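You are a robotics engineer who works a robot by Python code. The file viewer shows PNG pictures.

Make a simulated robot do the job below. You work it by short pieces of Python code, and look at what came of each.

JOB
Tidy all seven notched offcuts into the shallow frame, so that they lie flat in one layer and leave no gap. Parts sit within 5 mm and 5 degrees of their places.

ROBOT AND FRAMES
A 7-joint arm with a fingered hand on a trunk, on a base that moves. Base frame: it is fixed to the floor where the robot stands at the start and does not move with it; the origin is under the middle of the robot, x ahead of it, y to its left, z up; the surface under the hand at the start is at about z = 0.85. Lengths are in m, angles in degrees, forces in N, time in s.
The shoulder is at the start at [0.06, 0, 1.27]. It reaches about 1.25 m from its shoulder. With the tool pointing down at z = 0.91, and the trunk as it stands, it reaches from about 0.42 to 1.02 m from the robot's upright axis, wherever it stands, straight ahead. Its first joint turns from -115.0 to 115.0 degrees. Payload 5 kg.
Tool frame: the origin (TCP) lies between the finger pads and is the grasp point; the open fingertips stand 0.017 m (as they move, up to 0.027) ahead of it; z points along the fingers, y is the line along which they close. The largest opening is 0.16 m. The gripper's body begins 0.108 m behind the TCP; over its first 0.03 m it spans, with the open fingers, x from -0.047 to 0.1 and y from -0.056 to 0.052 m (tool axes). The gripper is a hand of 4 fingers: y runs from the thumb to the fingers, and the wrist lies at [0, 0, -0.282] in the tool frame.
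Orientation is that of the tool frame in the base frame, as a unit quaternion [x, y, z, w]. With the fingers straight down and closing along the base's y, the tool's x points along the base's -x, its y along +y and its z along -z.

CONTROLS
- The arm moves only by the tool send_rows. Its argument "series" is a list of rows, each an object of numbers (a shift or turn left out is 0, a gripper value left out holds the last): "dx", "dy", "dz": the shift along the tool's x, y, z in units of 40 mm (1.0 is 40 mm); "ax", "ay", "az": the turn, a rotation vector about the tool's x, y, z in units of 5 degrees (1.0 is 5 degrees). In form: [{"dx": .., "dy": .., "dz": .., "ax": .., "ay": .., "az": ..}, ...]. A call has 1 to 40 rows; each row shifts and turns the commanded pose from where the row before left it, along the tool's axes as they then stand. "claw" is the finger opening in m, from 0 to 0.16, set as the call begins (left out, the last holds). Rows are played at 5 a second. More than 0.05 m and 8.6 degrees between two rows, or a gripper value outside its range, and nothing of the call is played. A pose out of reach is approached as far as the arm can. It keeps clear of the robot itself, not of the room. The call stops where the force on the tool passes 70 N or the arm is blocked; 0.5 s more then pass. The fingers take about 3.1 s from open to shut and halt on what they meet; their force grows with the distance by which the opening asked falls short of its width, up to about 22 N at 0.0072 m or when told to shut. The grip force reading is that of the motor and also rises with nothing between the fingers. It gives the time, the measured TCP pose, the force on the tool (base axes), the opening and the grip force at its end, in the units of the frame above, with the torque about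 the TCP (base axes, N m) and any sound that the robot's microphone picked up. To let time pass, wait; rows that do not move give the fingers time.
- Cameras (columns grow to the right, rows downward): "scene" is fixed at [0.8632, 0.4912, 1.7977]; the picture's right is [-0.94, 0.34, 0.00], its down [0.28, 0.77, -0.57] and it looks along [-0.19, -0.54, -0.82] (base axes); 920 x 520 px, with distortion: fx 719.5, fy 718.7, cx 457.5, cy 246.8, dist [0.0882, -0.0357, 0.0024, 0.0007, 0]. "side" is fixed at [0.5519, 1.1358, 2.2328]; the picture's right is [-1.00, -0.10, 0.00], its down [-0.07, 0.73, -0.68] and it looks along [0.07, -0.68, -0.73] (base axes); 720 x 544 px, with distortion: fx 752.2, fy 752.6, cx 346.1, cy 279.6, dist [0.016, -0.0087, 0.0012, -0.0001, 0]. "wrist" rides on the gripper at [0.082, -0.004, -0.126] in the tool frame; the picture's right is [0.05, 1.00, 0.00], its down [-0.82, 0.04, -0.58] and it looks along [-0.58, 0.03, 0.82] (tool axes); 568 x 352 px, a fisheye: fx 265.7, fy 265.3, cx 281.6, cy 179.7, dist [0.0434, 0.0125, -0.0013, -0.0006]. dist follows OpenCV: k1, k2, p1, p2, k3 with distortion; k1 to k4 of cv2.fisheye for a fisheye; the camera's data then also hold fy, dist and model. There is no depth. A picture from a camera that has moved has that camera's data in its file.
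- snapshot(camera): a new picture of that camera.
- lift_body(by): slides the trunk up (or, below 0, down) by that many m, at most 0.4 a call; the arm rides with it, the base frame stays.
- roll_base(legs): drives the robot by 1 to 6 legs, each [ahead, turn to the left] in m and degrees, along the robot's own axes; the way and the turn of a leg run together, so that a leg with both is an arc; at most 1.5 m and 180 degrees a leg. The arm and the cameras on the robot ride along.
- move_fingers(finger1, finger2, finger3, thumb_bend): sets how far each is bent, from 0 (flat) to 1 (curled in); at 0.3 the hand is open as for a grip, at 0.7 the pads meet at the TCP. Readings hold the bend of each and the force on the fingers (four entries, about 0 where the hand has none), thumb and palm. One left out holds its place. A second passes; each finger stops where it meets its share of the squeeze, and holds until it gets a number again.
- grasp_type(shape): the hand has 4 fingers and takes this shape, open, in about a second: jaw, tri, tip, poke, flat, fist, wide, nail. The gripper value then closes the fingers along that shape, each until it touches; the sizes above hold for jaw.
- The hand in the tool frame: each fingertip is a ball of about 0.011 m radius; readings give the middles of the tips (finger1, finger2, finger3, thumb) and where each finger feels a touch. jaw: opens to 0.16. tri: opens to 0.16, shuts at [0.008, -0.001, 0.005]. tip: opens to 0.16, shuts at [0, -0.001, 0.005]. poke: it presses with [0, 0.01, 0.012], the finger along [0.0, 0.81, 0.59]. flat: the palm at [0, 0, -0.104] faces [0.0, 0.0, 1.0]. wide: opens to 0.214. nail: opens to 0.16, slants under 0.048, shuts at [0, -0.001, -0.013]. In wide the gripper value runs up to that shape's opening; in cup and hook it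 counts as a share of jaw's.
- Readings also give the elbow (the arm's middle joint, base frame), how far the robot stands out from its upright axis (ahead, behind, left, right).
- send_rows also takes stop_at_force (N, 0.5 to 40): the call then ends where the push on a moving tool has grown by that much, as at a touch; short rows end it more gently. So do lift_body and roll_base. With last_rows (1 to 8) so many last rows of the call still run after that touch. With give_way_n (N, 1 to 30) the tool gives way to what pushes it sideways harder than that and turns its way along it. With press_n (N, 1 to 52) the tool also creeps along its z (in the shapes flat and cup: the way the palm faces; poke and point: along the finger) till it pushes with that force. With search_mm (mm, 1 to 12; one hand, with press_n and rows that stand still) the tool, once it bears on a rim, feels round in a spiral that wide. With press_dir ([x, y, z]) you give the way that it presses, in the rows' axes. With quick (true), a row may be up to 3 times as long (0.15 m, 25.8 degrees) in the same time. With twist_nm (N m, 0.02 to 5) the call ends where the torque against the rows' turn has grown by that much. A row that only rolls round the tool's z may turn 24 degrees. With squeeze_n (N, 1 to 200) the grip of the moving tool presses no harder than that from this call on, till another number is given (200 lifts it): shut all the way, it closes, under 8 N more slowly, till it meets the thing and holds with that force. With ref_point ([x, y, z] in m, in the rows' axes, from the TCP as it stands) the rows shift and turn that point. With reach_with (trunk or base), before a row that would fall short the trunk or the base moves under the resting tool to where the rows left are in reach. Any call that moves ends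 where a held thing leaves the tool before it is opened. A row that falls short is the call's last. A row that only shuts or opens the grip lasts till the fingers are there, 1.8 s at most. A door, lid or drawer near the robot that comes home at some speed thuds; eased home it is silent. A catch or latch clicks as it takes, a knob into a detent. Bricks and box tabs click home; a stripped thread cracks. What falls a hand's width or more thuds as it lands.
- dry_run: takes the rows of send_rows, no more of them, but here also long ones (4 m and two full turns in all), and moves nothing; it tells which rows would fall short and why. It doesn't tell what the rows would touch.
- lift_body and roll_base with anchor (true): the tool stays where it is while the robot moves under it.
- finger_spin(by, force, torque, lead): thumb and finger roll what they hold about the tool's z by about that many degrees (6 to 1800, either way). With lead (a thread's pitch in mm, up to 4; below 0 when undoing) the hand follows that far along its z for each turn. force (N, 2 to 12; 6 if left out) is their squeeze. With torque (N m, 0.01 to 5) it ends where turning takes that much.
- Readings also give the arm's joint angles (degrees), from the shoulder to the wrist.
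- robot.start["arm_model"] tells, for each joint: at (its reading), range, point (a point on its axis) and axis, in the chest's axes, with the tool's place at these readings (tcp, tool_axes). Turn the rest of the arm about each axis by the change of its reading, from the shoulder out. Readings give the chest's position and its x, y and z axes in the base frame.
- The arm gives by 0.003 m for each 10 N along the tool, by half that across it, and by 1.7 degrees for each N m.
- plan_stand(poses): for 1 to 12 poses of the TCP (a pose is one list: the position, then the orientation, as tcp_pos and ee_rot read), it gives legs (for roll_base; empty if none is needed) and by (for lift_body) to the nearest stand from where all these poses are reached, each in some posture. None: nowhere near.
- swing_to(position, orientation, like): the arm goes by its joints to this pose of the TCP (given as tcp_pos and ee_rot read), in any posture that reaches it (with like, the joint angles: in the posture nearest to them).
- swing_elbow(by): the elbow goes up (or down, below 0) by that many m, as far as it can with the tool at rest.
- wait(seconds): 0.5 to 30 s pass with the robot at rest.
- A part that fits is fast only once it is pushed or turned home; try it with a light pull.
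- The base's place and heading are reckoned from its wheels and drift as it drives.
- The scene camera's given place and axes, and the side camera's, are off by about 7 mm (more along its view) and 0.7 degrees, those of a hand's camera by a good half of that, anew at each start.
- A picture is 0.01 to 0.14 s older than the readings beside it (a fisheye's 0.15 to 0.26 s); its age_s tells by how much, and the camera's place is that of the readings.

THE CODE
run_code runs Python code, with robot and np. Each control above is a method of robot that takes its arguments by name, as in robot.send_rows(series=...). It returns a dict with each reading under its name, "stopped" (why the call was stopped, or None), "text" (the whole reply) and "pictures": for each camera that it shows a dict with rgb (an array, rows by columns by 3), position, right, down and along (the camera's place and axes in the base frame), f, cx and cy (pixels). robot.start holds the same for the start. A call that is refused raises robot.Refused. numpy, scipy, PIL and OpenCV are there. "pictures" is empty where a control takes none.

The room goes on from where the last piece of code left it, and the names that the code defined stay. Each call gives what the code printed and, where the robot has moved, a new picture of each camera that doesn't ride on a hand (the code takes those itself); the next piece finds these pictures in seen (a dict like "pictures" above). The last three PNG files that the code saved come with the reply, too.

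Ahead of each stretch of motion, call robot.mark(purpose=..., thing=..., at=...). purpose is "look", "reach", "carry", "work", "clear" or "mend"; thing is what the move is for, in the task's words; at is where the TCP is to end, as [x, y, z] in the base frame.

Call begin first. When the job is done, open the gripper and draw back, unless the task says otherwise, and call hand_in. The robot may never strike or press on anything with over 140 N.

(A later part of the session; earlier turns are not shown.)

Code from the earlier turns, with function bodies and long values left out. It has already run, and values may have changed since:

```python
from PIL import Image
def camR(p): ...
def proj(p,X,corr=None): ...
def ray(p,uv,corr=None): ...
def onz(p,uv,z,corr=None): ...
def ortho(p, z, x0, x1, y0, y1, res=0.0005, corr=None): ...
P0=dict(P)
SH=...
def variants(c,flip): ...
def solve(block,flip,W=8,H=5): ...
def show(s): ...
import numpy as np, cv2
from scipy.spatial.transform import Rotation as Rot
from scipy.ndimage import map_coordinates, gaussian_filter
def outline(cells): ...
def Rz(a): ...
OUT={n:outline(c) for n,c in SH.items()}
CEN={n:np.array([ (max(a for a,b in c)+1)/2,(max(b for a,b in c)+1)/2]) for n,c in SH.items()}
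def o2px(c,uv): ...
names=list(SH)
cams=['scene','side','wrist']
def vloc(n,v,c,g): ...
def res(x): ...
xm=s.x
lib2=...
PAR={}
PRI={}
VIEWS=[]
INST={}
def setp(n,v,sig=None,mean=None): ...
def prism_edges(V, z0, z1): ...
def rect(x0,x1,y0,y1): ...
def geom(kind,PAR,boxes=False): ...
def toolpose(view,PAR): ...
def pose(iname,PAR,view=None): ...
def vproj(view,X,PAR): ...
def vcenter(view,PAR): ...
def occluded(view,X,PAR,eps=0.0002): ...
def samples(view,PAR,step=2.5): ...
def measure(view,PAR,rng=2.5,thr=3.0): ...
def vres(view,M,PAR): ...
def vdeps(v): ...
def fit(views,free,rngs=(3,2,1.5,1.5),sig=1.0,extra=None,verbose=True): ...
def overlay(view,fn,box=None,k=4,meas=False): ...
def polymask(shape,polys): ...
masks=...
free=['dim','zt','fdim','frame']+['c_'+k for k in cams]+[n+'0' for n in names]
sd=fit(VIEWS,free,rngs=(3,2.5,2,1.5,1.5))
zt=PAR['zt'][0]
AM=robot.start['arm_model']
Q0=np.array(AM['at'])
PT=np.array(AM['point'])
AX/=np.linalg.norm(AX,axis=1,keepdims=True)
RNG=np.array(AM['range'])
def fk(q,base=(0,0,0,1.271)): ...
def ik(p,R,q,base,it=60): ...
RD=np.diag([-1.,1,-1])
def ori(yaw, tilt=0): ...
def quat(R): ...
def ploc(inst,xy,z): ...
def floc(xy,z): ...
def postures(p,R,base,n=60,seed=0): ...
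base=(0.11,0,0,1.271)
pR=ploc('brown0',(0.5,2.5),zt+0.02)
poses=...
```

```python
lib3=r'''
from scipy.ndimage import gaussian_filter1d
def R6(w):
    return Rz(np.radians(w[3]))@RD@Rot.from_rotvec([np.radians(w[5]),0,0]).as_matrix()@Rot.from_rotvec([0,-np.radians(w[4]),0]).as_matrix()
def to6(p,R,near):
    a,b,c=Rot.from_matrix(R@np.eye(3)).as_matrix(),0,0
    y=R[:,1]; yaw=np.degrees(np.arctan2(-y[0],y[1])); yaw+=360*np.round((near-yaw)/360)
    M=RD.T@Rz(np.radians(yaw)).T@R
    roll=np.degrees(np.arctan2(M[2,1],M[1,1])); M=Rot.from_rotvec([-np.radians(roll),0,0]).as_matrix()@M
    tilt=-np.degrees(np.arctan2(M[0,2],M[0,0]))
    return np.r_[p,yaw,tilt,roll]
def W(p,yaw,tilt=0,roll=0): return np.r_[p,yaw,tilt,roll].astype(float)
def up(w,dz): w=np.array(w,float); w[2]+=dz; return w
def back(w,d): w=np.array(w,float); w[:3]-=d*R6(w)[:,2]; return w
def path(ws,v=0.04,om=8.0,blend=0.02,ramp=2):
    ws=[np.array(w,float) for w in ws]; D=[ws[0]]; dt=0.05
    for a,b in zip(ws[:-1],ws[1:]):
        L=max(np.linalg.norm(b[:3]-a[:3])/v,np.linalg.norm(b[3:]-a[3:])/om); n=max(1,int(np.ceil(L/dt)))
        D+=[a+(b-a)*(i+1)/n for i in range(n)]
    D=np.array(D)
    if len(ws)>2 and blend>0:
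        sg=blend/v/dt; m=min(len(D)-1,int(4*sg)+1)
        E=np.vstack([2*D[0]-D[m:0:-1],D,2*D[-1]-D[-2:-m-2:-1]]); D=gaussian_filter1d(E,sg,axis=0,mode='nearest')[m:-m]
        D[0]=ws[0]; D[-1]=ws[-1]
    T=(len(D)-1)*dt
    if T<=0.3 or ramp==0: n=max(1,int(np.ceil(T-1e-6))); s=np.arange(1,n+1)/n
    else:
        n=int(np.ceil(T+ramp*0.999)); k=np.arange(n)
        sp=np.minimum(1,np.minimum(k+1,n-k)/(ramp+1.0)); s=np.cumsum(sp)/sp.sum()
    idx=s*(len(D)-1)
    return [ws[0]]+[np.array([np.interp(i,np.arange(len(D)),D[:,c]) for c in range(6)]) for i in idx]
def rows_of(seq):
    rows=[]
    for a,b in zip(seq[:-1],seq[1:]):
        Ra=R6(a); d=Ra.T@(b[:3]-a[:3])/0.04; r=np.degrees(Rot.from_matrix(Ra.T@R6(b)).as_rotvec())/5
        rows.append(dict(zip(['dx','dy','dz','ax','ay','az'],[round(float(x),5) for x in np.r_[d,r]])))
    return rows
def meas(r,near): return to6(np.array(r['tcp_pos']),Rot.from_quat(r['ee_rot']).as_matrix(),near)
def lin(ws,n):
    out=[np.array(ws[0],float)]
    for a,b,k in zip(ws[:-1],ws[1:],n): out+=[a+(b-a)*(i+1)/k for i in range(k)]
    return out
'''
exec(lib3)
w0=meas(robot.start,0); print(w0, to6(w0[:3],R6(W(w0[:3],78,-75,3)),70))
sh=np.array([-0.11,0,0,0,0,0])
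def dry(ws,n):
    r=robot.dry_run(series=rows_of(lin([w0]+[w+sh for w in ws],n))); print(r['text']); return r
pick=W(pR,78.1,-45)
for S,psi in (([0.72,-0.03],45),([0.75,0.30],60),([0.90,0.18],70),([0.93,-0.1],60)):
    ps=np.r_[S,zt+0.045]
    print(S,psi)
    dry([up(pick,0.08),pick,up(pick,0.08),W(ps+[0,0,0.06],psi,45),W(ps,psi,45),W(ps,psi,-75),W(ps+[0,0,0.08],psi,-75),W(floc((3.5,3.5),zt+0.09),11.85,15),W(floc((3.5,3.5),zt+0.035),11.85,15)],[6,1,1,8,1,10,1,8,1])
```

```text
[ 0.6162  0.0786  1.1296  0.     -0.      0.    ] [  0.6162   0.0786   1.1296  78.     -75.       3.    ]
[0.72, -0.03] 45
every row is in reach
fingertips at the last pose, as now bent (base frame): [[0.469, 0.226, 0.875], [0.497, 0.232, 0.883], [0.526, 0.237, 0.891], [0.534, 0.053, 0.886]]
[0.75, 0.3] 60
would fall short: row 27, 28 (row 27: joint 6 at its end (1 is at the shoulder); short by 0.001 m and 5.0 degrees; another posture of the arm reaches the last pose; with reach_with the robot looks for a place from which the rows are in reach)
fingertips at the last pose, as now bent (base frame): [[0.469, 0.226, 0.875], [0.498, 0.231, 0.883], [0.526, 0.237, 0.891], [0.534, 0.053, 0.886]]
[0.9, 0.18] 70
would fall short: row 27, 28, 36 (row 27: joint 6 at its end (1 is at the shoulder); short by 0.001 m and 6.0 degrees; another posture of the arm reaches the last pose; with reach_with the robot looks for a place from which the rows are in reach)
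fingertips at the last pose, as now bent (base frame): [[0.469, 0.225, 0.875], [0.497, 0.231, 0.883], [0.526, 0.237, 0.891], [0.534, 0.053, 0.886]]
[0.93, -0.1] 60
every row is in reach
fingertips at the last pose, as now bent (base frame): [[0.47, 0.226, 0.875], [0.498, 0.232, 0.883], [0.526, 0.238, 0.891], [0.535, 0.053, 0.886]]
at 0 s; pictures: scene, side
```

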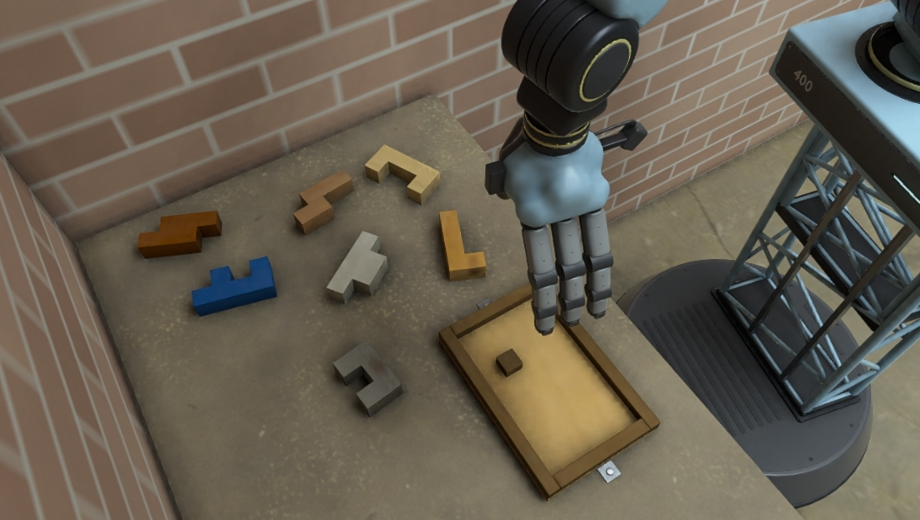

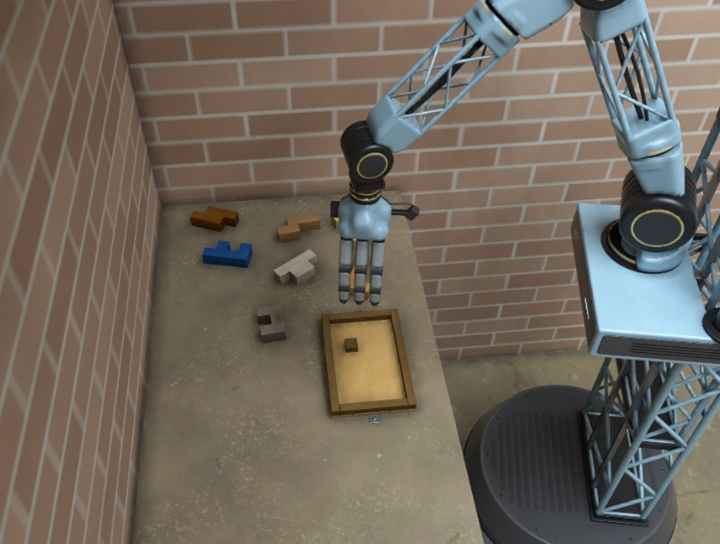

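```python
SOL=solve((5,3),1)[0]
def target(n,PARx=None):
    (f,k),cells=SOL[n]; Rf,tf_=pose('frame',PAR); c=PAR['dim'][0]
    C=np.array(list(cells)); mid=(C.min(0)+C.max(0)+1)/2
    R=Rf@Rz(k*np.pi/2)@(np.diag([-1.,1,-1]) if f else np.eye(3))
    t=Rf@np.r_[(mid-[4,2.5])*c,PAR['fdim'][3]+PAR['dim'][2]/2]+tf_
    return R,t
# grasp: point in the piece's cell coordinates, direction of the fingers' side (piece axes)
GR={'blue':((1.0,2.42),(-1,0)),'light':((2.0,1.0),(0,1)),'tan':((1.5,1.4),(1,0)),'dark':((1.5,0.5),(0,-1)),'yellow':((2.0,0.5),(0,-1))}
def grasp_w(n,R,t,depth,near):
    xy,fd=GR[n]; p=R@np.r_[(np.array(xy)-CEN[n])*PAR['dim'][0],PAR['dim'][2]/2-depth]+t
    y=R@np.r_[fd,0]; yaw=np.degrees(np.arctan2(-y[0],y[1])); yaw+=360*np.round((near-yaw)/360)
    return W(p,yaw)
NEAR={'blue':(0,100),'light':(-130,10),'tan':(-160,-160),'dark':(100,100),'yellow':(-230,-80)}
for n in GR:
    a=grasp_w(n,*pose(n+'0',PAR),0.004,NEAR[n][0]); b=grasp_w(n,*target(n),0.004,NEAR[n][1]); print(n,a,b)
    dry([up(a,0.08),a,up(a,0.08),up(b,0.07),b],[16,1,1,12,1])
```

```text
blue [ 0.9904 -0.1728  0.88   -2.2585  0.      0.    ] [  0.5423   0.185    0.8902 101.8432   0.       0.    ]
every row is in reach
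fingertips at the last pose, as now bent (base frame): [[0.35, 0.134, 0.884], [0.344, 0.164, 0.884], [0.338, 0.193, 0.884], [0.522, 0.201, 0.887]]
light [   0.7894   -0.1342    0.88   -133.5305    0.        0.    ] [ 0.5956  0.2133  0.8902 11.8432  0.      0.    ]
every row is in reach
fingertips at the last pose, as now bent (base frame): [[0.438, 0.293, 0.884], [0.467, 0.299, 0.884], [0.497, 0.305, 0.884], [0.504, 0.121, 0.887]]
tan [   0.8001   -0.3044    0.88   -161.0008    0.        0.    ] [   0.5888    0.0194    0.8902 -168.1568    0.        0.    ]
every row is in reach
fingertips at the last pose, as now bent (base frame): [[0.526, -0.065, 0.884], [0.497, -0.071, 0.884], [0.468, -0.077, 0.884], [0.46, 0.107, 0.887]]
dark [  0.816    0.0379   0.88   108.7228   0.       0.    ] [  0.5514   0.0708   0.8902 101.8432   0.       0.    ]
every row is in reach
fingertips at the last pose, as now bent (base frame): [[0.359, 0.02, 0.884], [0.353, 0.049, 0.884], [0.347, 0.079, 0.884], [0.531, 0.087, 0.887]]
yellow [   0.662    -0.3071    0.88   -232.6869    0.        0.    ] [  0.5992   0.1252   0.8902 -78.1568   0.       0.    ]
every row is in reach
fingertips at the last pose, as now bent (base frame): [[0.571, 0.171, 0.884], [0.577, 0.141, 0.884], [0.583, 0.112, 0.884], [0.399, 0.104, 0.887]]
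at 0 s; pictures: scene, side
```

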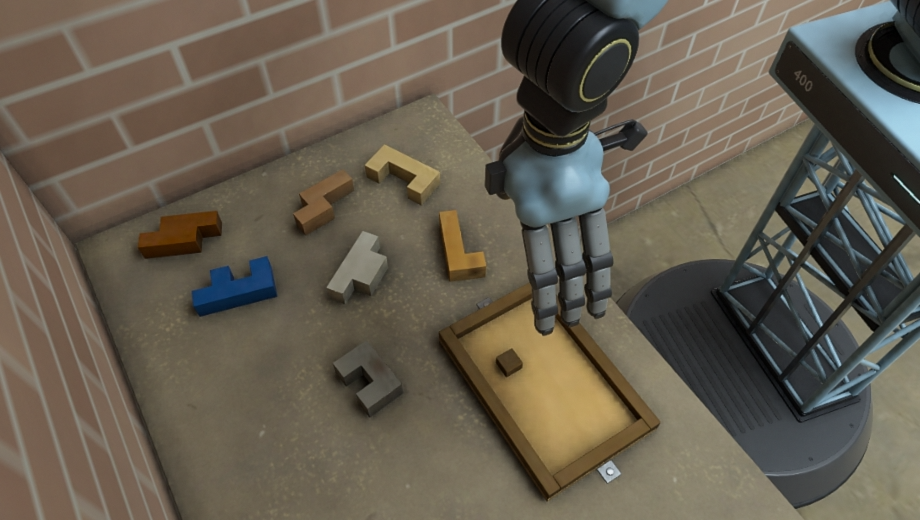

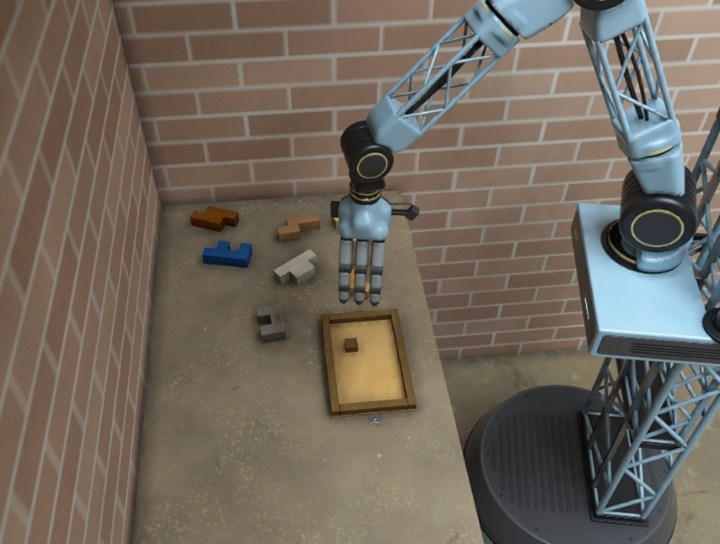

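```python
robot.mark(purpose='reach',thing='blue offcut',at=[0.726,0.079,1.13])
r=robot.roll_base(legs=[[0.11,0]]); print(r['text'])
r=robot.snapshot(camera='wrist'); print(r.keys()); print(r['text']); p=r['pictures']['wrist']; print({k:v for k,v in p.items() if k!='rgb'})
Image.fromarray(p['rgb']).resize((1136,704),Image.LANCZOS).save('w.png')
```

```text
time: 1.8
tcp_pos: [0.7285, 0.0767, 1.1306]
ee_rot: [0.0, 1.0, 0.0, 0.0]
ft_force: [0.0, -0.7, -0.3]
ft_torque: [0.0, 0.0, -0.01]
grip_width: 0.1599
grip_force: 0.0
shape: jaw
bend: [0.3, 0.3, 0.3, 0.3]
finger forces: [0.0, 0.1, 0.0, 0.0, 0.0, 0.0]
fingertips: [[0.0298, 0.0905, 0.0073], [0.0002, 0.0907, 0.0073], [-0.0293, 0.0894, 0.007], [0.0002, -0.0923, 0.004]]
joint angles: [11.2, 22.1, 22.7, 116.6, -12.1, 43.6, -71.2]
elbow: [0.3924, -0.0289, 1.72]
trunk travel left (down, up): [-0.625, 0.365]
robot x, y, heading: [0.1115, -0.0037, -0.1]
stands out: [0.682, 0.31, 0.35, 0.35]
chest position: [0.1113, 0.0008, 1.2692]
chest axes: [[1.0, -0.0004, -0.0003], [0.0004, 1.0, -0.0001], [0.0003, 0.0001, 1.0]]
dict_keys(['stopped', 'text', 'taken', 'pictures'])
taken
{'position': array([0.6472, 0.0742, 1.2557]), 'right': array([-0.0523,  0.9987,  0.0002]), 'down': array([0.8162, 0.0427, 0.5762]), 'along': array([ 0.5755,  0.0303, -0.8173]), 'f': 265.7, 'cx': 281.6, 'cy': 179.7, 'fy': 265.3, 'dist': array([ 0.0434,  0.0125, -0.0013, -0.0006]), 'model': 'fisheye', 'age_s': 0.182}
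at 2 s; pictures: scene, side, w.png
```

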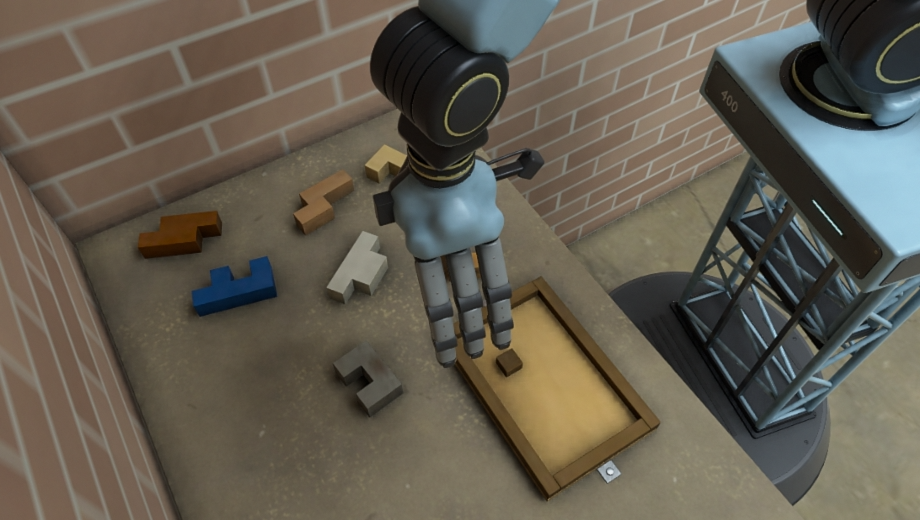

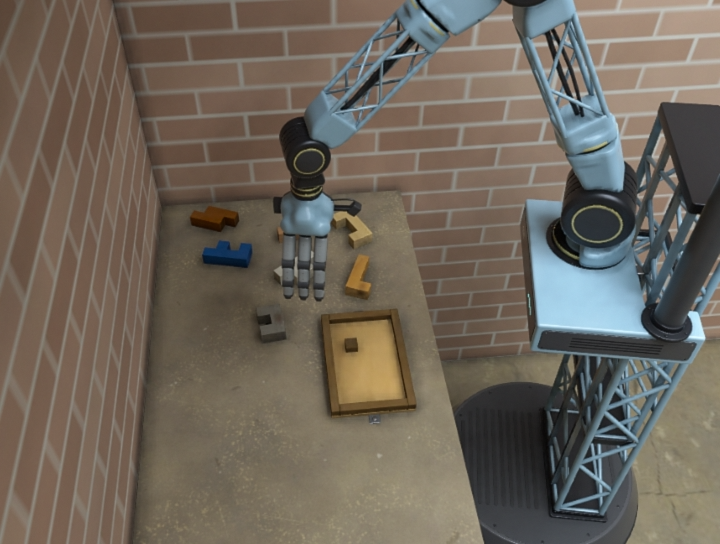

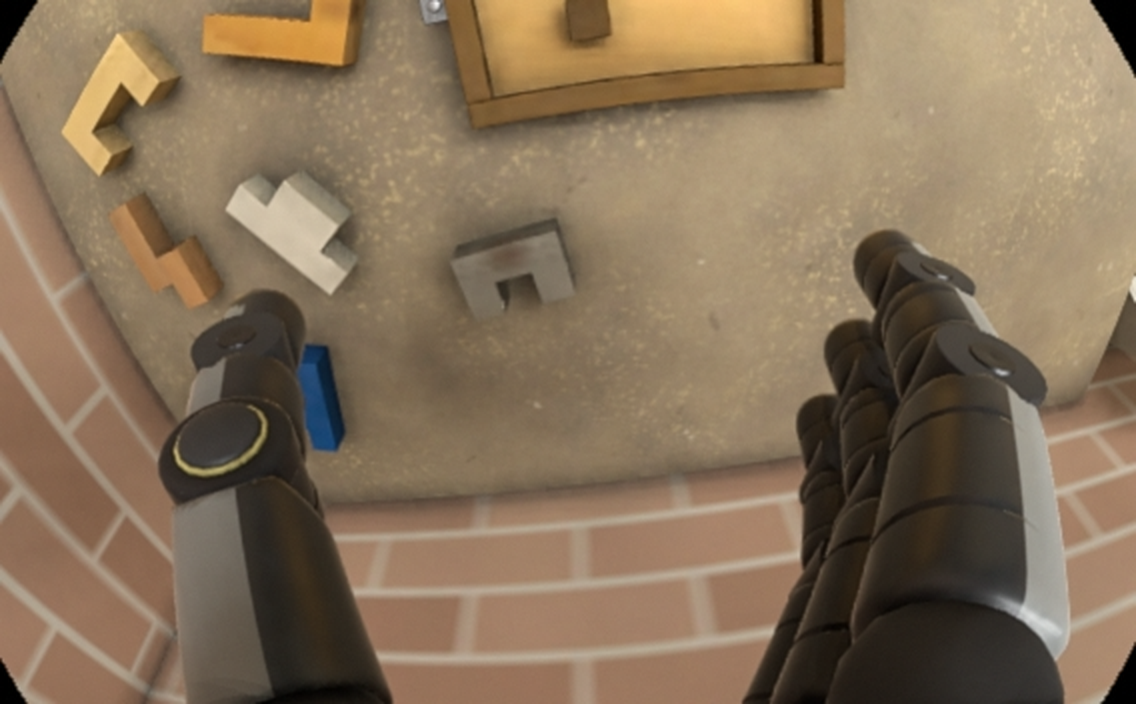

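```python
lib4=r'''
RM=camR(P0['wrist'])@RD      # camera axes (rows) in the tool frame
PM=np.array([0.082,-0.004,-0.126])
LOG=[]
def caps_of(tips,Rt,tt):
    C=[]
    for k,tp in enumerate(np.array(tips)):
        s=-1 if k==3 else 1
        b=np.array([tp[0],s*0.04,-0.11]); d=tp-b; L=np.linalg.norm(d); nrm=np.array([0,d[2],-d[1]])/L*s
        bul=np.sqrt(max(0.140**2-L**2,1e-4))*0.42
        k1=b+d*0.45+nrm*bul; k2=b+d*0.78+nrm*bul*0.65
        for A,B,r in ((tp,k2,0.0155),(k2,k1,0.018),(k1,b,0.02)): C.append((Rt@A+tt,Rt@B+tt,r))
    return C
def wview(name,inst,r,cmd=None,occ=[],jit=0.0008,pic=None):
    if pic is None:
        robot.snapshot(camera='wrist'); pic=robot.snapshot(camera='wrist')['pictures']['wrist']
    pic=dict(pic); Rt=camR(pic).T@RM
    ests=[np.array(pic['position'])-Rt@PM,np.array(r['tcp_pos'])]
    if cmd is not None: ests+=[np.array(cmd[:3])]
    tt=np.mean(ests,0); pic['position']=tt+Rt@PM
    setp('j_'+name,np.zeros(6),[0.0005]*3+[jit]*3)
    return dict(name=name,cam='wrist',pic=pic,inst=list(inst),occ=list(occ),Rt=Rt,tt=tt,jit='j_'+name,caps=caps_of(r['fingertips'],Rt,tt),r=r,ests=ests)
def brief(r):
    print('t',r['time'],'stop',r['stopped'],'tcp',meas(r,CUR[3]),'F',r['ft_force'],'T',r['ft_torque'],'w',r['grip_width'],'gf',r['grip_force'],'ff',r['finger forces'])
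    print('   tips',r['fingertips'],'q',r['joint angles'])
    for l in r['text'].split('\n'):
        if l.split(':')[0] not in ('time','tcp_pos','ee_rot','ft_force','ft_torque','grip_width','grip_force','shape','bend','finger forces','fingertips','joint angles','elbow','trunk travel left (down, up)','robot x, y, heading','stands out','chest position','chest axes'): print('   ',l)
def go(ws,claw=None,v=0.04,om=8.0,blend=0.02,ramp=2,hold=0,quiet=False,**kw):
    global CUR,LAST
    seq=path([CUR]+list(ws),v,om,blend,ramp) if len(ws) else [CUR]
    seq=seq+[seq[-1]]*hold; rows=rows_of(seq)
    for i in range(0,len(rows),40):
        part=rows[i:i+40]
        if claw is not None: kw['claw']=claw
        r=robot.send_rows(series=part,**kw); LOG.append(r); LAST=r
        if r['stopped']:
            CUR=meas(r,seq[min(i+20,len(seq)-1)][3]); break
        CUR=seq[i+len(part)].copy()
    if not quiet: brief(r); print('   cmd',CUR)
    return r
'''
exec(lib4)
LAST=LOG_r=None
rr=dict(tcp_pos=[0.7285,0.0767,1.1306],fingertips=robot.start['fingertips'])
allinst=['frame']+[n+'0' for n in names]
vA=wview('a',allinst,rr,pic=p,jit=0.001)
v0=wview('start',allinst,robot.start,pic=P0['wrist'],jit=0.003); PRI['j_start'][1][:3]=0.002
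VIEWS[2]=v0; VIEWS.append(vA)
CUR=W([0.7285,0.0775,1.130],0)
GR['blue']=((1.0,2.35),(-1,0))
g=grasp_w('blue',*pose('blue0',PAR),-0.007,0); print(g)
robot.mark(purpose='reach',thing='blue offcut',at=list(map(float,g[:3])))
try:
    r=go([up(g,0.11),up(g,0.05)],claw=0.085,blend=0.03)
except Exception as e: print('ERR',e)
vB=wview('b',allinst,r); print(vB['ests'])
overlay(vB,'w.png',k=2)
```

```text
[ 0.9884 -0.1727  0.891  -2.2585  0.      0.    ]
t 5.0 stop None tcp [ 0.9861 -0.1736  0.9409 -2.2916  0.1168  0.1123] F [1.1, 0.9, 0.0] T [0.0, 0.01, -0.01] w 0.0853 gf 0.0 ff [0.1, 0.1, 0.0, 0.0, 0.0, 0.0]
   tips [[0.0299, 0.0528, 0.006], [-0.0004, 0.0526, 0.0059], [-0.0297, 0.052, 0.0057], [0.0003, -0.0556, 0.0043]] q [20.7, 60.5, 15.9, 70.8, -17.9, 51.0, -88.9]
    joints allow a turn about the tool's z of: [300.0, -100.0]
   cmd [ 0.9884 -0.1727  0.941  -2.2585  0.      0.    ]
[array([ 0.9873, -0.1712,  0.9393]), array([ 0.9861, -0.1736,  0.9409])]
at 5 s; pictures: scene, side, w.png
```

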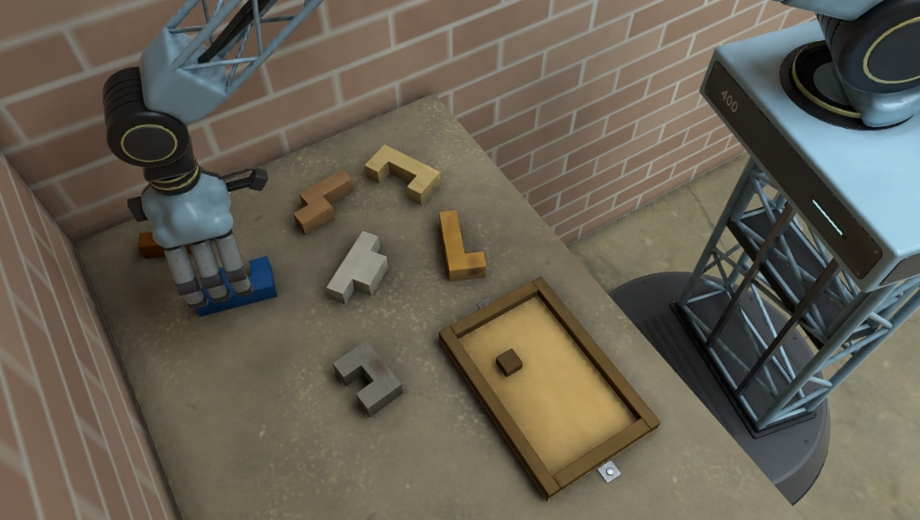

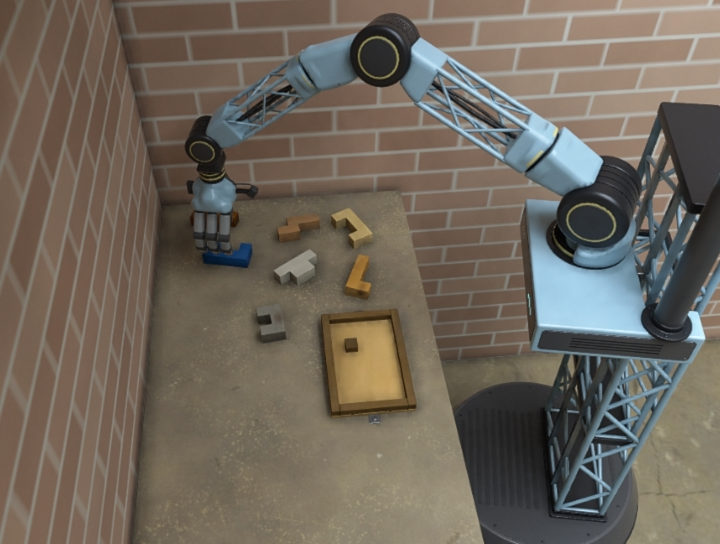

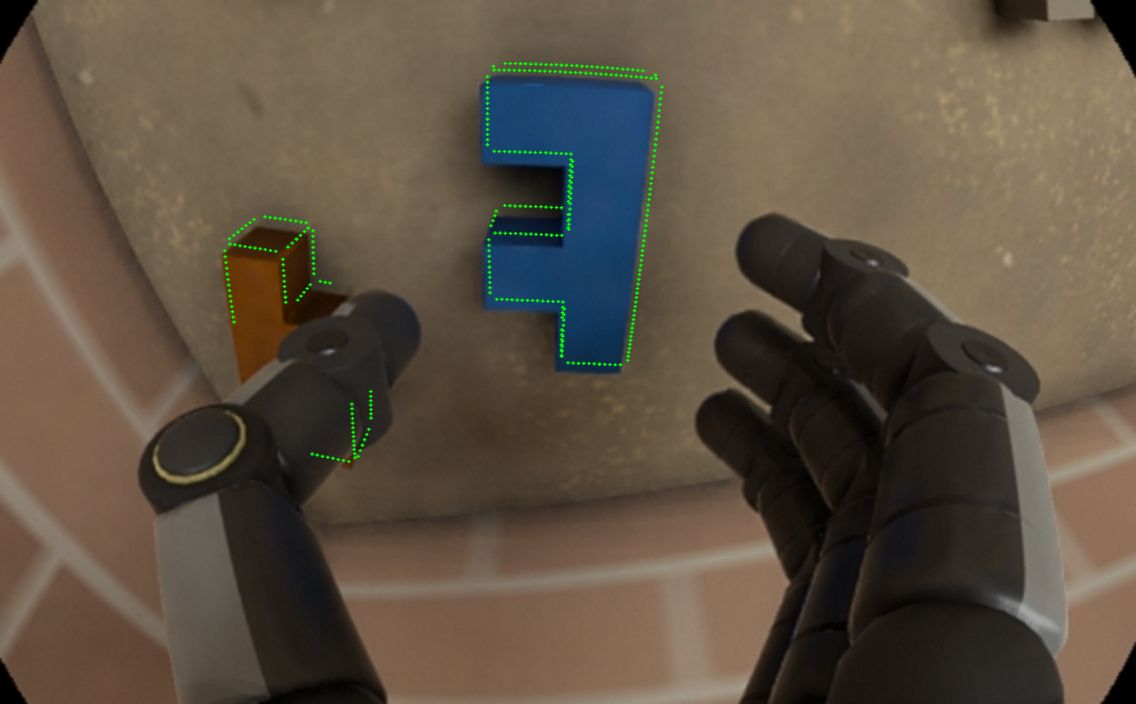

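```python
def bp_tool(uv,x):
    pic=dict(P0['wrist']); pic['position']=PM; pic['right'],pic['down'],pic['along']=RM
    C,D=ray(pic,[uv],PAR['c_wrist']); return C+D[0]*(x-C[0])/D[0,0]
for nm,uv,x in [('th DIP 85',(328,342),.013),('th PIP 85',(198,443),.015),('f1 DIP 85',(868,260),.043),('f1 PIP 85',(985,355),.044),('th DIP 160',(237,338),.013),('th PIP 160',(220,440),.015),('f1 DIP 160',(935,268),.043),('f1 PIP 160',(993,360),.044)]:
    print(nm,bp_tool(np.array(uv)/2-.25,x))
vB['mask']=polymask(vB['pic']['rgb'].shape,[[(70,352),(65,215),(135,165),(185,140),(215,160),(198,225),(165,255),(200,352)]])
vA['mask']=v0['mask']=polymask(vB['pic']['rgb'].shape,masks['wrist'])
PRI['j_b'][1][3:]=0.01
fit([vB],['j_b'],rngs=(8,6,4,3,2))
PRI['j_a'][1][3:]=0.01
fit([vA],['j_a'],rngs=(5,4,3,2))
print(PAR['j_a'],PAR['j_b'])
PRI['j_b'][1][3:]=0.0008; PRI['j_a'][1][3:]=0.001
VIEWS.append(vB)
free=['dim','zt','fdim','frame']+['c_'+k for k in cams]+[n+'0' for n in names]+['j_start','j_a','j_b']
def fit_keep(views,free,**k):
    return fit(views,free,**k)
sd=fit(VIEWS,free,rngs=(2.5,2,1.5,1.5))
for f in free: print(f,PAR[f],sd[f])
def tipover(v,fn,k=3):
    overlay(v,fn,k=k); o=np.array(Image.open(fn)); Rt,tt=toolpose(v,PAR); C=vcenter(v,PAR)
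    for tp in v['r']['fingertips']:
        X=Rt@np.array(tp)+tt; d=X-C; d/=np.linalg.norm(d); a=np.cross(d,[0.3,0.5,0.8]); a/=np.linalg.norm(a); b=np.cross(d,a)
        th=np.linspace(0,2*np.pi,40); u=vproj(v,X+0.011*(np.outer(np.cos(th),a)+np.outer(np.sin(th),b)),PAR)
        for q in u: cv2.circle(o,tuple(int(x) for x in np.round((q+.5)*k-.5)),1,(255,80,80),-1)
    Image.fromarray(o).save(fn)
tipover(vB,'w.png'); tipover(vA,'a.png',2)
```

```text
th DIP 85 [ 0.013  -0.0566 -0.0261]
th PIP 85 [ 0.015  -0.0698 -0.0642]
f1 DIP 85 [ 0.043   0.0613 -0.0312]
f1 PIP 85 [ 0.044   0.0651 -0.0672]
th DIP 160 [ 0.013  -0.0823 -0.0258]
th PIP 160 [ 0.015  -0.0654 -0.0628]
f1 DIP 160 [ 0.043   0.0802 -0.0306]
f1 PIP 160 [ 0.044   0.0659 -0.0685]
fit [(285, 0.15)]
fit [(579, 0.18)]
[-0.      0.      0.0008  0.0042  0.0003 -0.0002] [-0.0001  0.      0.0001  0.0045  0.0022  0.0007]
fit [(1169, 0.11), (485, 0.1), (719, 0.13), (574, 0.13), (277, 0.11)]
dim [0.0291 0.0007 0.0308] [0.0001 0.0001 0.0002]
zt [0.8527] [0.0024]
fdim [0.0004 0.0005 0.0176 0.01   0.0162 0.0278 0.0159] [0.0003 0.0002 0.0001 0.0007 0.0004 0.0005 0.0009]
frame [ 0.602   0.1238 -1.3647] [0.0023 0.0023 0.0024]
c_scene [-0.0027  0.0022 -0.      0.0028 -0.0036  0.0014] [0.002  0.0021 0.0021 0.0027 0.0027 0.0025]
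c_side [ 0.0085 -0.0016  0.0044  0.0008  0.0019 -0.003 ] [0.0021 0.0022 0.0024 0.0038 0.0037 0.0038]
c_wrist [ 0.0005  0.0059 -0.0022 -0.0003 -0.0001  0.0016] [0.0019 0.0018 0.0022 0.0022 0.0022 0.0022]
blue0 [ 0.9817 -0.1748 -1.6138] [0.0024 0.0024 0.0033]
brown0 [ 1.0429 -0.2995 -1.7774] [0.0026 0.0026 0.0061]
tan0 [ 0.8148 -0.2877 -1.2395] [0.0025 0.0026 0.0069]
yellow0 [ 0.6764 -0.3009 -0.9194] [0.0025 0.0027 0.0055]
orange0 [ 0.6312 -0.1302 -1.7643] [0.0023 0.0024 0.0052]
light0 [ 0.7925 -0.1363 -2.3302] [0.0023 0.0024 0.0053]
dark0 [ 0.8329  0.0408 -1.2426] [0.0023 0.0022 0.0064]
j_start [ 0.0004 -0.0006 -0.0013 -0.0031 -0.0009 -0.0004] [0.0014 0.0016 0.0009 0.001  0.001  0.0008]
j_a [ 0.0001  0.      0.0002  0.0001 -0.0005 -0.0003] [0.0005 0.0005 0.0005 0.0008 0.0008 0.0007]
j_b [-0.      0.     -0.      0.0001  0.0004  0.0003] [0.0005 0.0005 0.0005 0.0007 0.0007 0.0007]
at 5 s; pictures: w.png, a.png
```

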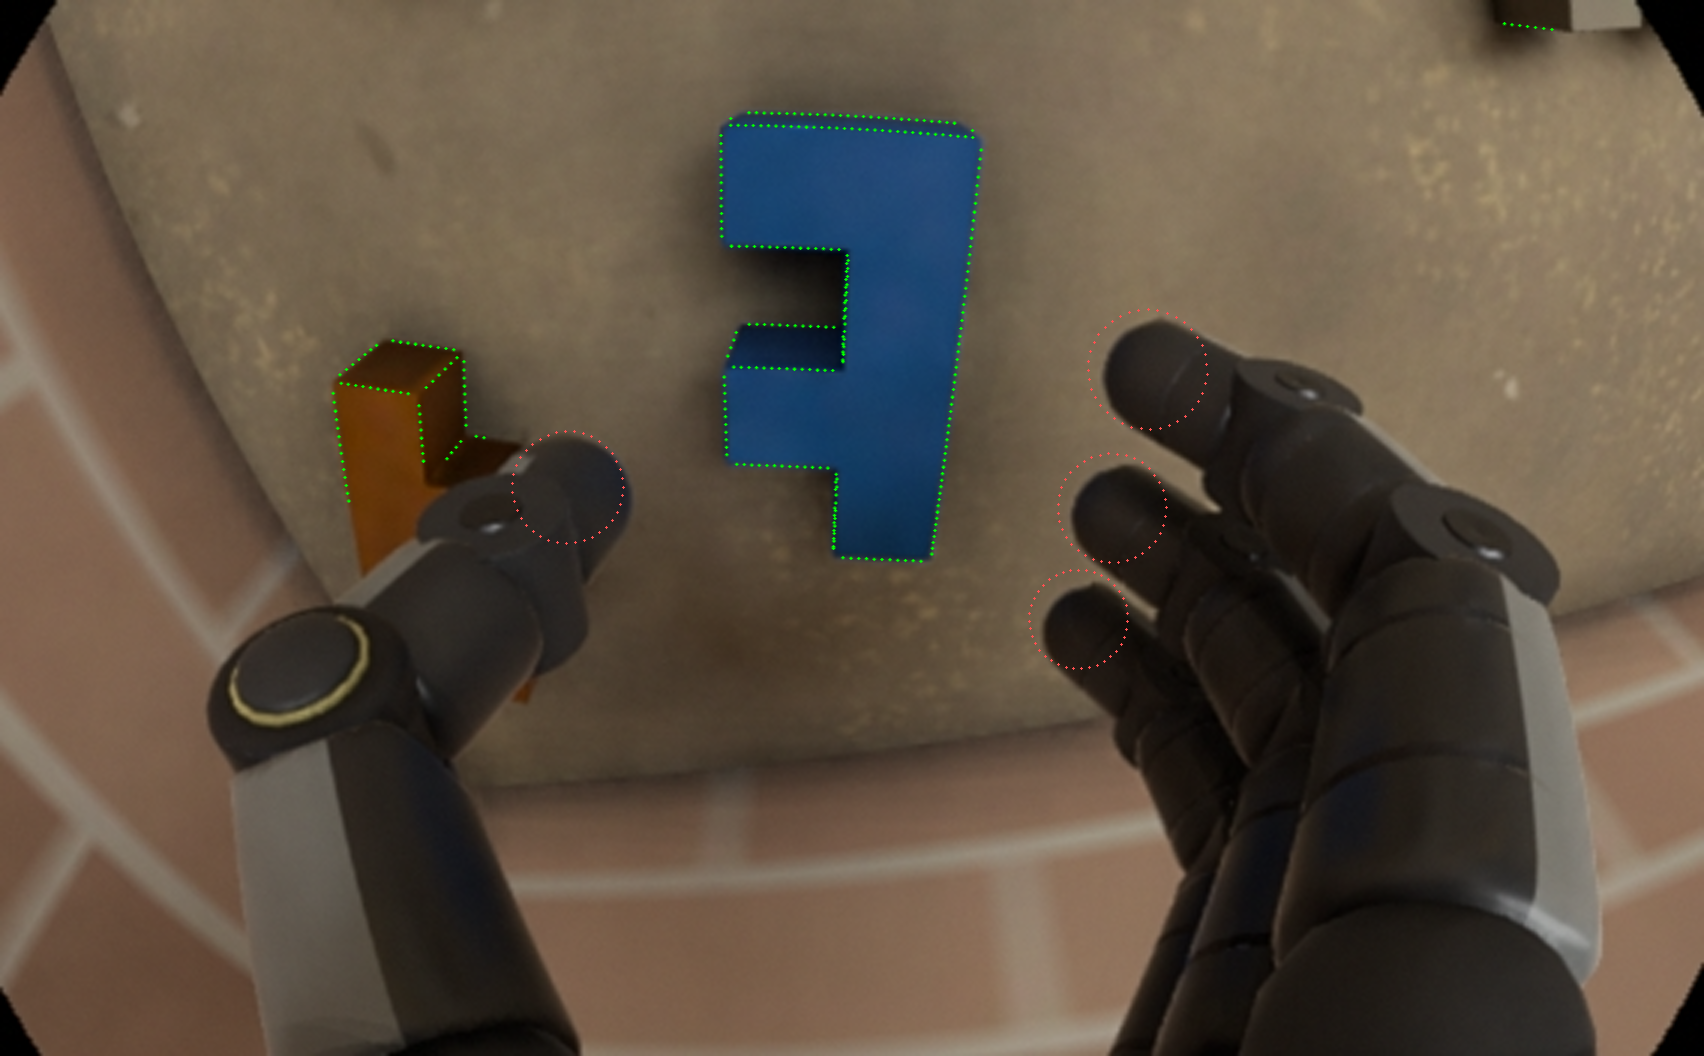

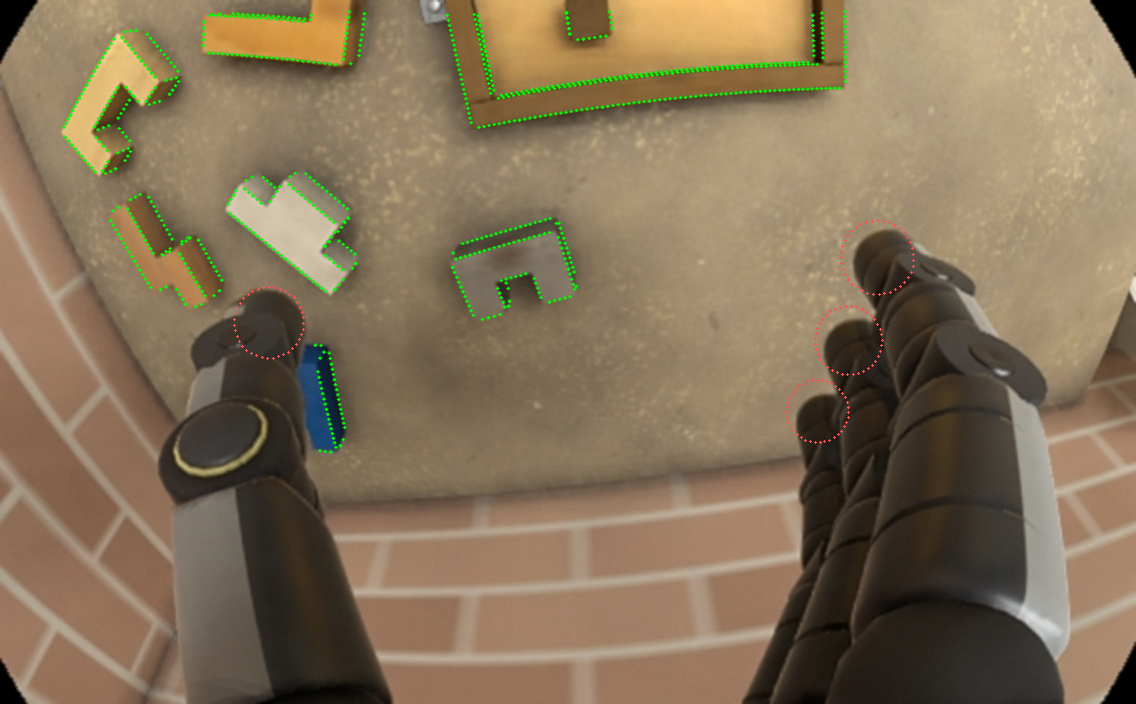

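```python
def caps_of(tips,Rt,tt):
    C=[]
    for k,tp in enumerate(np.array(tips)):
        t=abs(tp[1]) 
        if k==3: pts=[tp,[0,-(0.058+0.62*(t-0.0556)),-0.026],[0,-0.069,-0.063],[0,-0.046,-0.112]]; rs=(0.0175,0.020,0.023)
        else: pts=[tp,[tp[0],0.060+0.52*(t-0.053),min(-0.03,tp[2]-0.025)],[tp[0],0.064+0.1*min(0,t-0.053)+0.6*max(0,t-0.09),-0.066],[tp[0],0.042,-0.112]]; rs=(0.0145,0.0175,0.019)
        for A,B,r in zip(pts[:-1],pts[1:],rs): C.append((Rt@np.array(A)+tt,Rt@np.array(B)+tt,r))
    return C
TOOLPIC=dict(P0['wrist']); TOOLPIC['position']=PM; TOOLPIC['right'],TOOLPIC['down'],TOOLPIC['along']=RM
TIPX=np.array([[0.03,0.0527,0.006],[0,0.0527,0.006],[-0.03,0.0525,0.006],[0,-0.0555,0.0042]]); TIPU=(np.array([(1158,374),(1121.5,514.5),(1087.5,629.5),(570,497)])+.5)/3-.5
def tipcon(Q): return ((proj(TOOLPIC,TIPX,Q['c_wrist'])-TIPU)/2.0).ravel()
sd=fit(VIEWS,free,rngs=(2,1.5,1.5),extra=tipcon)
for f in ['dim','zt','frame','c_wrist','blue0','j_a','j_b']: print(f,PAR[f],sd[f])
g=grasp_w('blue',*pose('blue0',PAR),0.002,0); print(g)
Rt,tt=toolpose(vB,PAR); off=CUR[:3]-tt; print('cmd - seen',off)
def gocorr(w,view):
    # shift the target by (commanded - seen) of the view taken at the present pose
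    Rt,tt=toolpose(view,PAR); w=np.array(w,float); w[:3]+=CUR[:3]-tt; return w
g=gocorr(g,vB)
robot.mark(purpose='reach',thing='blue offcut',at=list(map(float,g[:3])))
r=go([g],claw=0.074,v=0.02)
r=go([],claw=0.046,hold=1,squeeze_n=15)
vC=wview('c',allinst,r); overlay(vC,'w.png',k=2)
```

```text
fit [(1169, 0.11), (485, 0.1), (720, 0.13), (573, 0.12), (283, 0.11)]
dim [0.0291 0.0007 0.0308] [0.0001 0.0001 0.0002]
zt [0.8505] [0.0016]
frame [ 0.6014  0.1227 -1.3648] [0.0012 0.0012 0.0024]
c_wrist [ 0.0002  0.006  -0.0023 -0.0015 -0.0017  0.003 ] [0.0019 0.0017 0.0021 0.0007 0.0007 0.0014]
blue0 [ 0.9814 -0.1762 -1.6139] [0.0012 0.001  0.0032]
j_a [ 0.      0.      0.0002  0.0001 -0.0004 -0.0005] [0.0005 0.0005 0.0005 0.0008 0.0008 0.0007]
j_b [-0.      0.     -0.      0.      0.0003  0.0003] [0.0005 0.0005 0.0005 0.0007 0.0007 0.0007]
[ 0.9916 -0.1766  0.8794 -2.4682  0.      0.    ]
cmd - seen [ 0.0017 -0.0006  0.0012]
t 6.6 stop None tcp [ 0.9923 -0.1806  0.8814 -2.2915 -0.0023 -0.1145] F [0.1, -0.9, 0.1] T [0.01, 0.0, 0.01] w 0.0746 gf 0.1 ff [0.0, 0.1, 0.1, 0.1, 0.0, 0.0]
   tips [[0.0302, 0.0477, 0.0052], [-0.0009, 0.0483, 0.0058], [-0.03, 0.0482, 0.0062], [-0.0007, -0.0502, 0.0039]] q [20.5, 66.0, 15.2, 67.4, -18.6, 49.0, -89.3]
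    joints allow a turn about the tool's z of: [300.0, -100.0]
   cmd [ 0.9933 -0.1772  0.8806 -2.4682  0.      0.    ]
t 8.1 stop None tcp [ 0.9925 -0.1805  0.8811 -2.2915 -0.0023 -0.1145] F [-0.9, 0.7, 0.3] T [0.01, 0.02, 0.03] w 0.0498 gf 13.4 ff [0.0, 5.3, 6.9, 0.0, 11.5, 0.0]
   tips [[0.0302, 0.0277, 0.0054], [-0.0004, 0.0361, 0.0061], [-0.0297, 0.0382, 0.0054], [-0.0006, -0.0356, 0.0023]] q [20.5, 66.0, 15.3, 67.4, -18.6, 48.9, -89.4]
    mean force: [-0.09, 0.11, 0.04]
    touch: [-, [-0.0013, 0.0264, 0.0061], [-0.0314, 0.0294, 0.0064], [-0.0054, -0.0294, 0.0033]]
    joints allow a turn about the tool's z of: [300.0, -100.0]
   cmd [ 0.9933 -0.1772  0.8806 -2.4682  0.      0.    ]
at 8 s; pictures: scene, side, w.png
```

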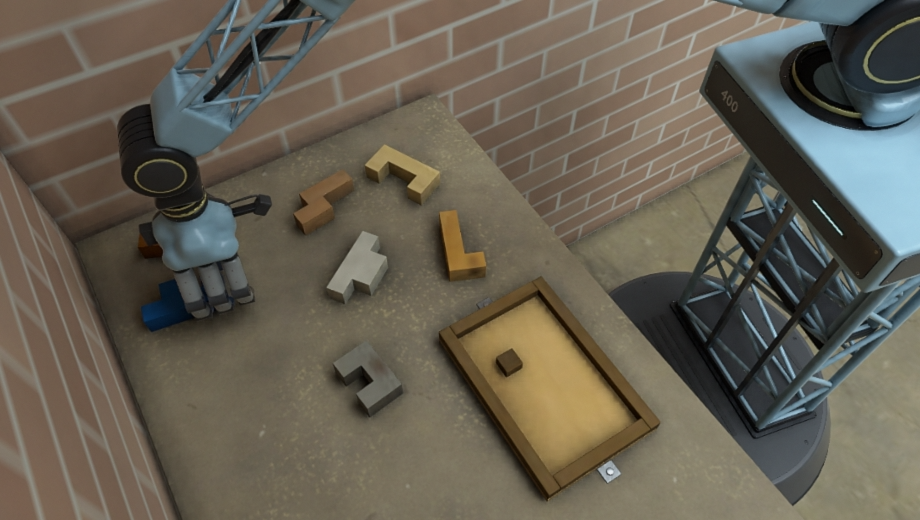

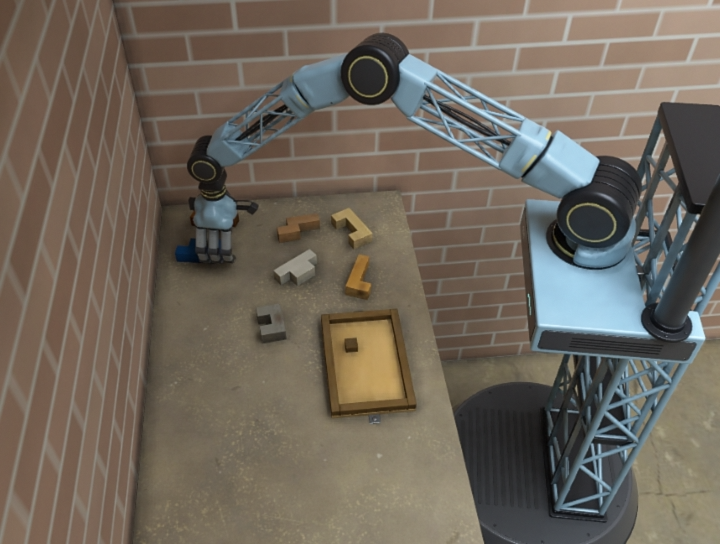

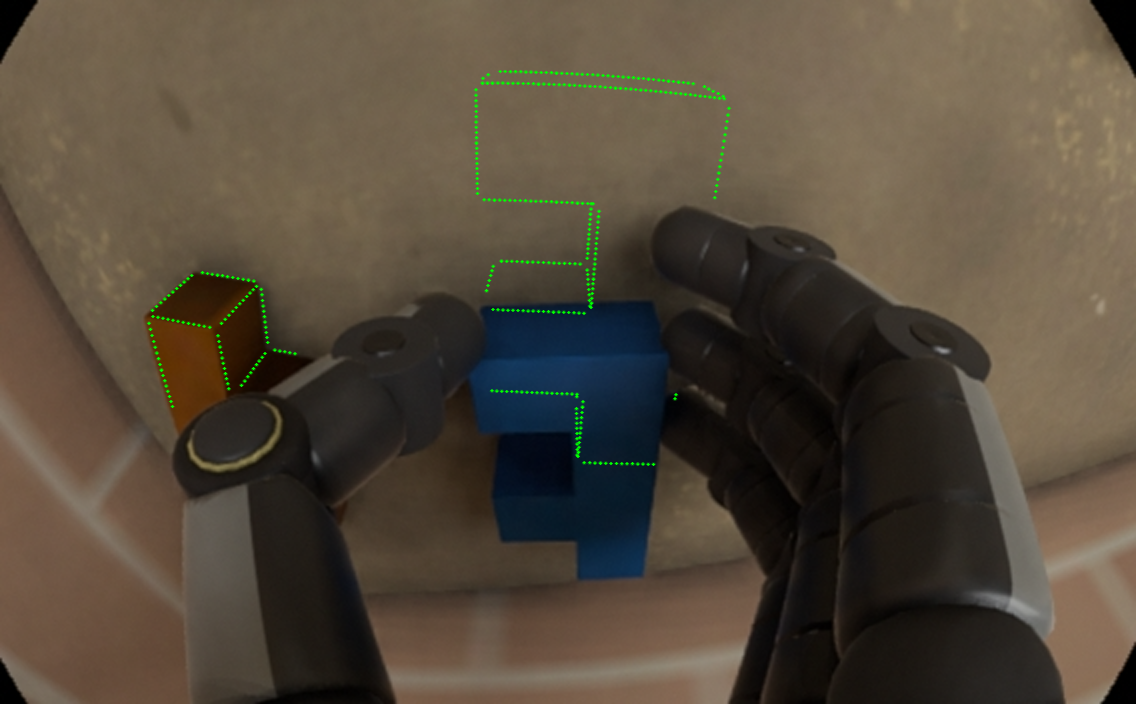

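```python
def fixed_views(inst,r,tagc=('scene','side')):
    out=[]
    Rt=Rot.from_quat(r['ee_rot']).as_matrix(); tt=np.array(r['tcp_pos'])
    caps=[(A,B,rr+0.004) for A,B,rr in caps_of(r['fingertips'],Rt,tt)]
    caps+=[(tt+Rt@[0,0,-0.14],tt+Rt@[0,0,-0.29],0.075),(tt+Rt@[0.04,0,-0.14],tt+Rt@[0.09,0,-0.135],0.03),(tt+Rt@[0,0,-0.282],np.array(r['elbow']),0.075)]
    for c in tagc:
        out.append(dict(cam=c,pic=robot.snapshot(camera=c)['pictures'][c],inst=list(inst),caps=caps))
    return out
INST['blue1']=dict(kind='blue',on='table'); setp('blue1',PAR['blue0']+[0.071,-0.003,0],[0.02,0.02,0.2])
NOW={n:n+'0' for n in names}; NOW['blue']='blue1'
def cur_inst(ex=()): return ['frame']+[v for k,v in NOW.items() if k not in ex]
vC['inst']=cur_inst(); vC['Rt']=vC['Rt']
FV=fixed_views(cur_inst(),r)
fit([vC]+FV,['blue1'],rngs=(8,6,4,3,2)); sd=fit([vC]+FV,['blue1','j_c'],rngs=(2,1.5)); print(PAR['blue1'],PAR['blue1']-PAR['blue0'],PAR['j_c'])
overlay(vC,'w.png',k=2); overlay(FV[0],'a.png',(100,130,520,430),3)
print(LOG[-2]['text']); print(LOG[-1]['text'])
```

```text
fit [(254, 0.41), (1100, 0.12), (500, 0.12)]
fit [(256, 0.22), (1095, 0.12), (500, 0.12)]
[ 1.0533 -0.1793 -1.5279] [ 0.0719 -0.0032  0.0859] [ 0.      0.0001 -0.0001 -0.0004  0.0001  0.0015]
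time: 6.6
tcp_pos: [0.9923, -0.1806, 0.8814]
ee_rot: [0.02, 1.0, 0.001, 0.0]
ft_force: [0.1, -0.9, 0.1]
ft_torque: [0.01, 0.0, 0.01]
grip_width: 0.0746
grip_force: 0.1
shape: jaw
bend: [0.51, 0.51, 0.51, 0.51]
finger forces: [0.0, 0.1, 0.1, 0.1, 0.0, 0.0]
fingertips: [[0.0302, 0.0477, 0.0052], [-0.0009, 0.0483, 0.0058], [-0.03, 0.0482, 0.0062], [-0.0007, -0.0502, 0.0039]]
joint angles: [20.5, 66.0, 15.2, 67.4, -18.6, 49.0, -89.3]
elbow: [0.6176, -0.155, 1.4354]
joints allow a turn about the tool's z of: [300.0, -100.0]
trunk travel left (down, up): [-0.625, 0.365]
robot x, y, heading: [0.1113, -0.0037, -0.1]
stands out: [0.936, 0.31, 0.35, 0.35]
chest position: [0.1109, 0.0006, 1.2692]
chest axes: [[1.0, -0.0003, -0.0001], [0.0003, 1.0, 0.0], [0.0001, 0.0, 1.0]]
time: 8.1
tcp_pos: [0.9925, -0.1805, 0.8811]
ee_rot: [0.02, 1.0, 0.001, 0.0]
ft_force: [-0.9, 0.7, 0.3]
mean force: [-0.09, 0.11, 0.04]
ft_torque: [0.01, 0.02, 0.03]
grip_width: 0.0498
grip_force: 13.4
shape: jaw
bend: [0.62, 0.57, 0.56, 0.57]
finger forces: [0.0, 5.3, 6.9, 0.0, 11.5, 0.0]
fingertips: [[0.0302, 0.0277, 0.0054], [-0.0004, 0.0361, 0.0061], [-0.0297, 0.0382, 0.0054], [-0.0006, -0.0356, 0.0023]]
touch: [-, [-0.0013, 0.0264, 0.0061], [-0.0314, 0.0294, 0.0064], [-0.0054, -0.0294, 0.0033]]
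joint angles: [20.5, 66.0, 15.3, 67.4, -18.6, 48.9, -89.4]
elbow: [0.6176, -0.155, 1.4354]
joints allow a turn about the tool's z of: [300.0, -100.0]
trunk travel left (down, up): [-0.625, 0.365]
robot x, y, heading: [0.1113, -0.0037, -0.1]
stands out: [0.936, 0.31, 0.35, 0.35]
chest position: [0.1108, 0.0006, 1.2692]
chest axes: [[1.0, -0.0003, -0.0001], [0.0003, 1.0, 0.0], [0.0001, 0.0, 1.0]]
at 8 s; pictures: w.png, a.png
```

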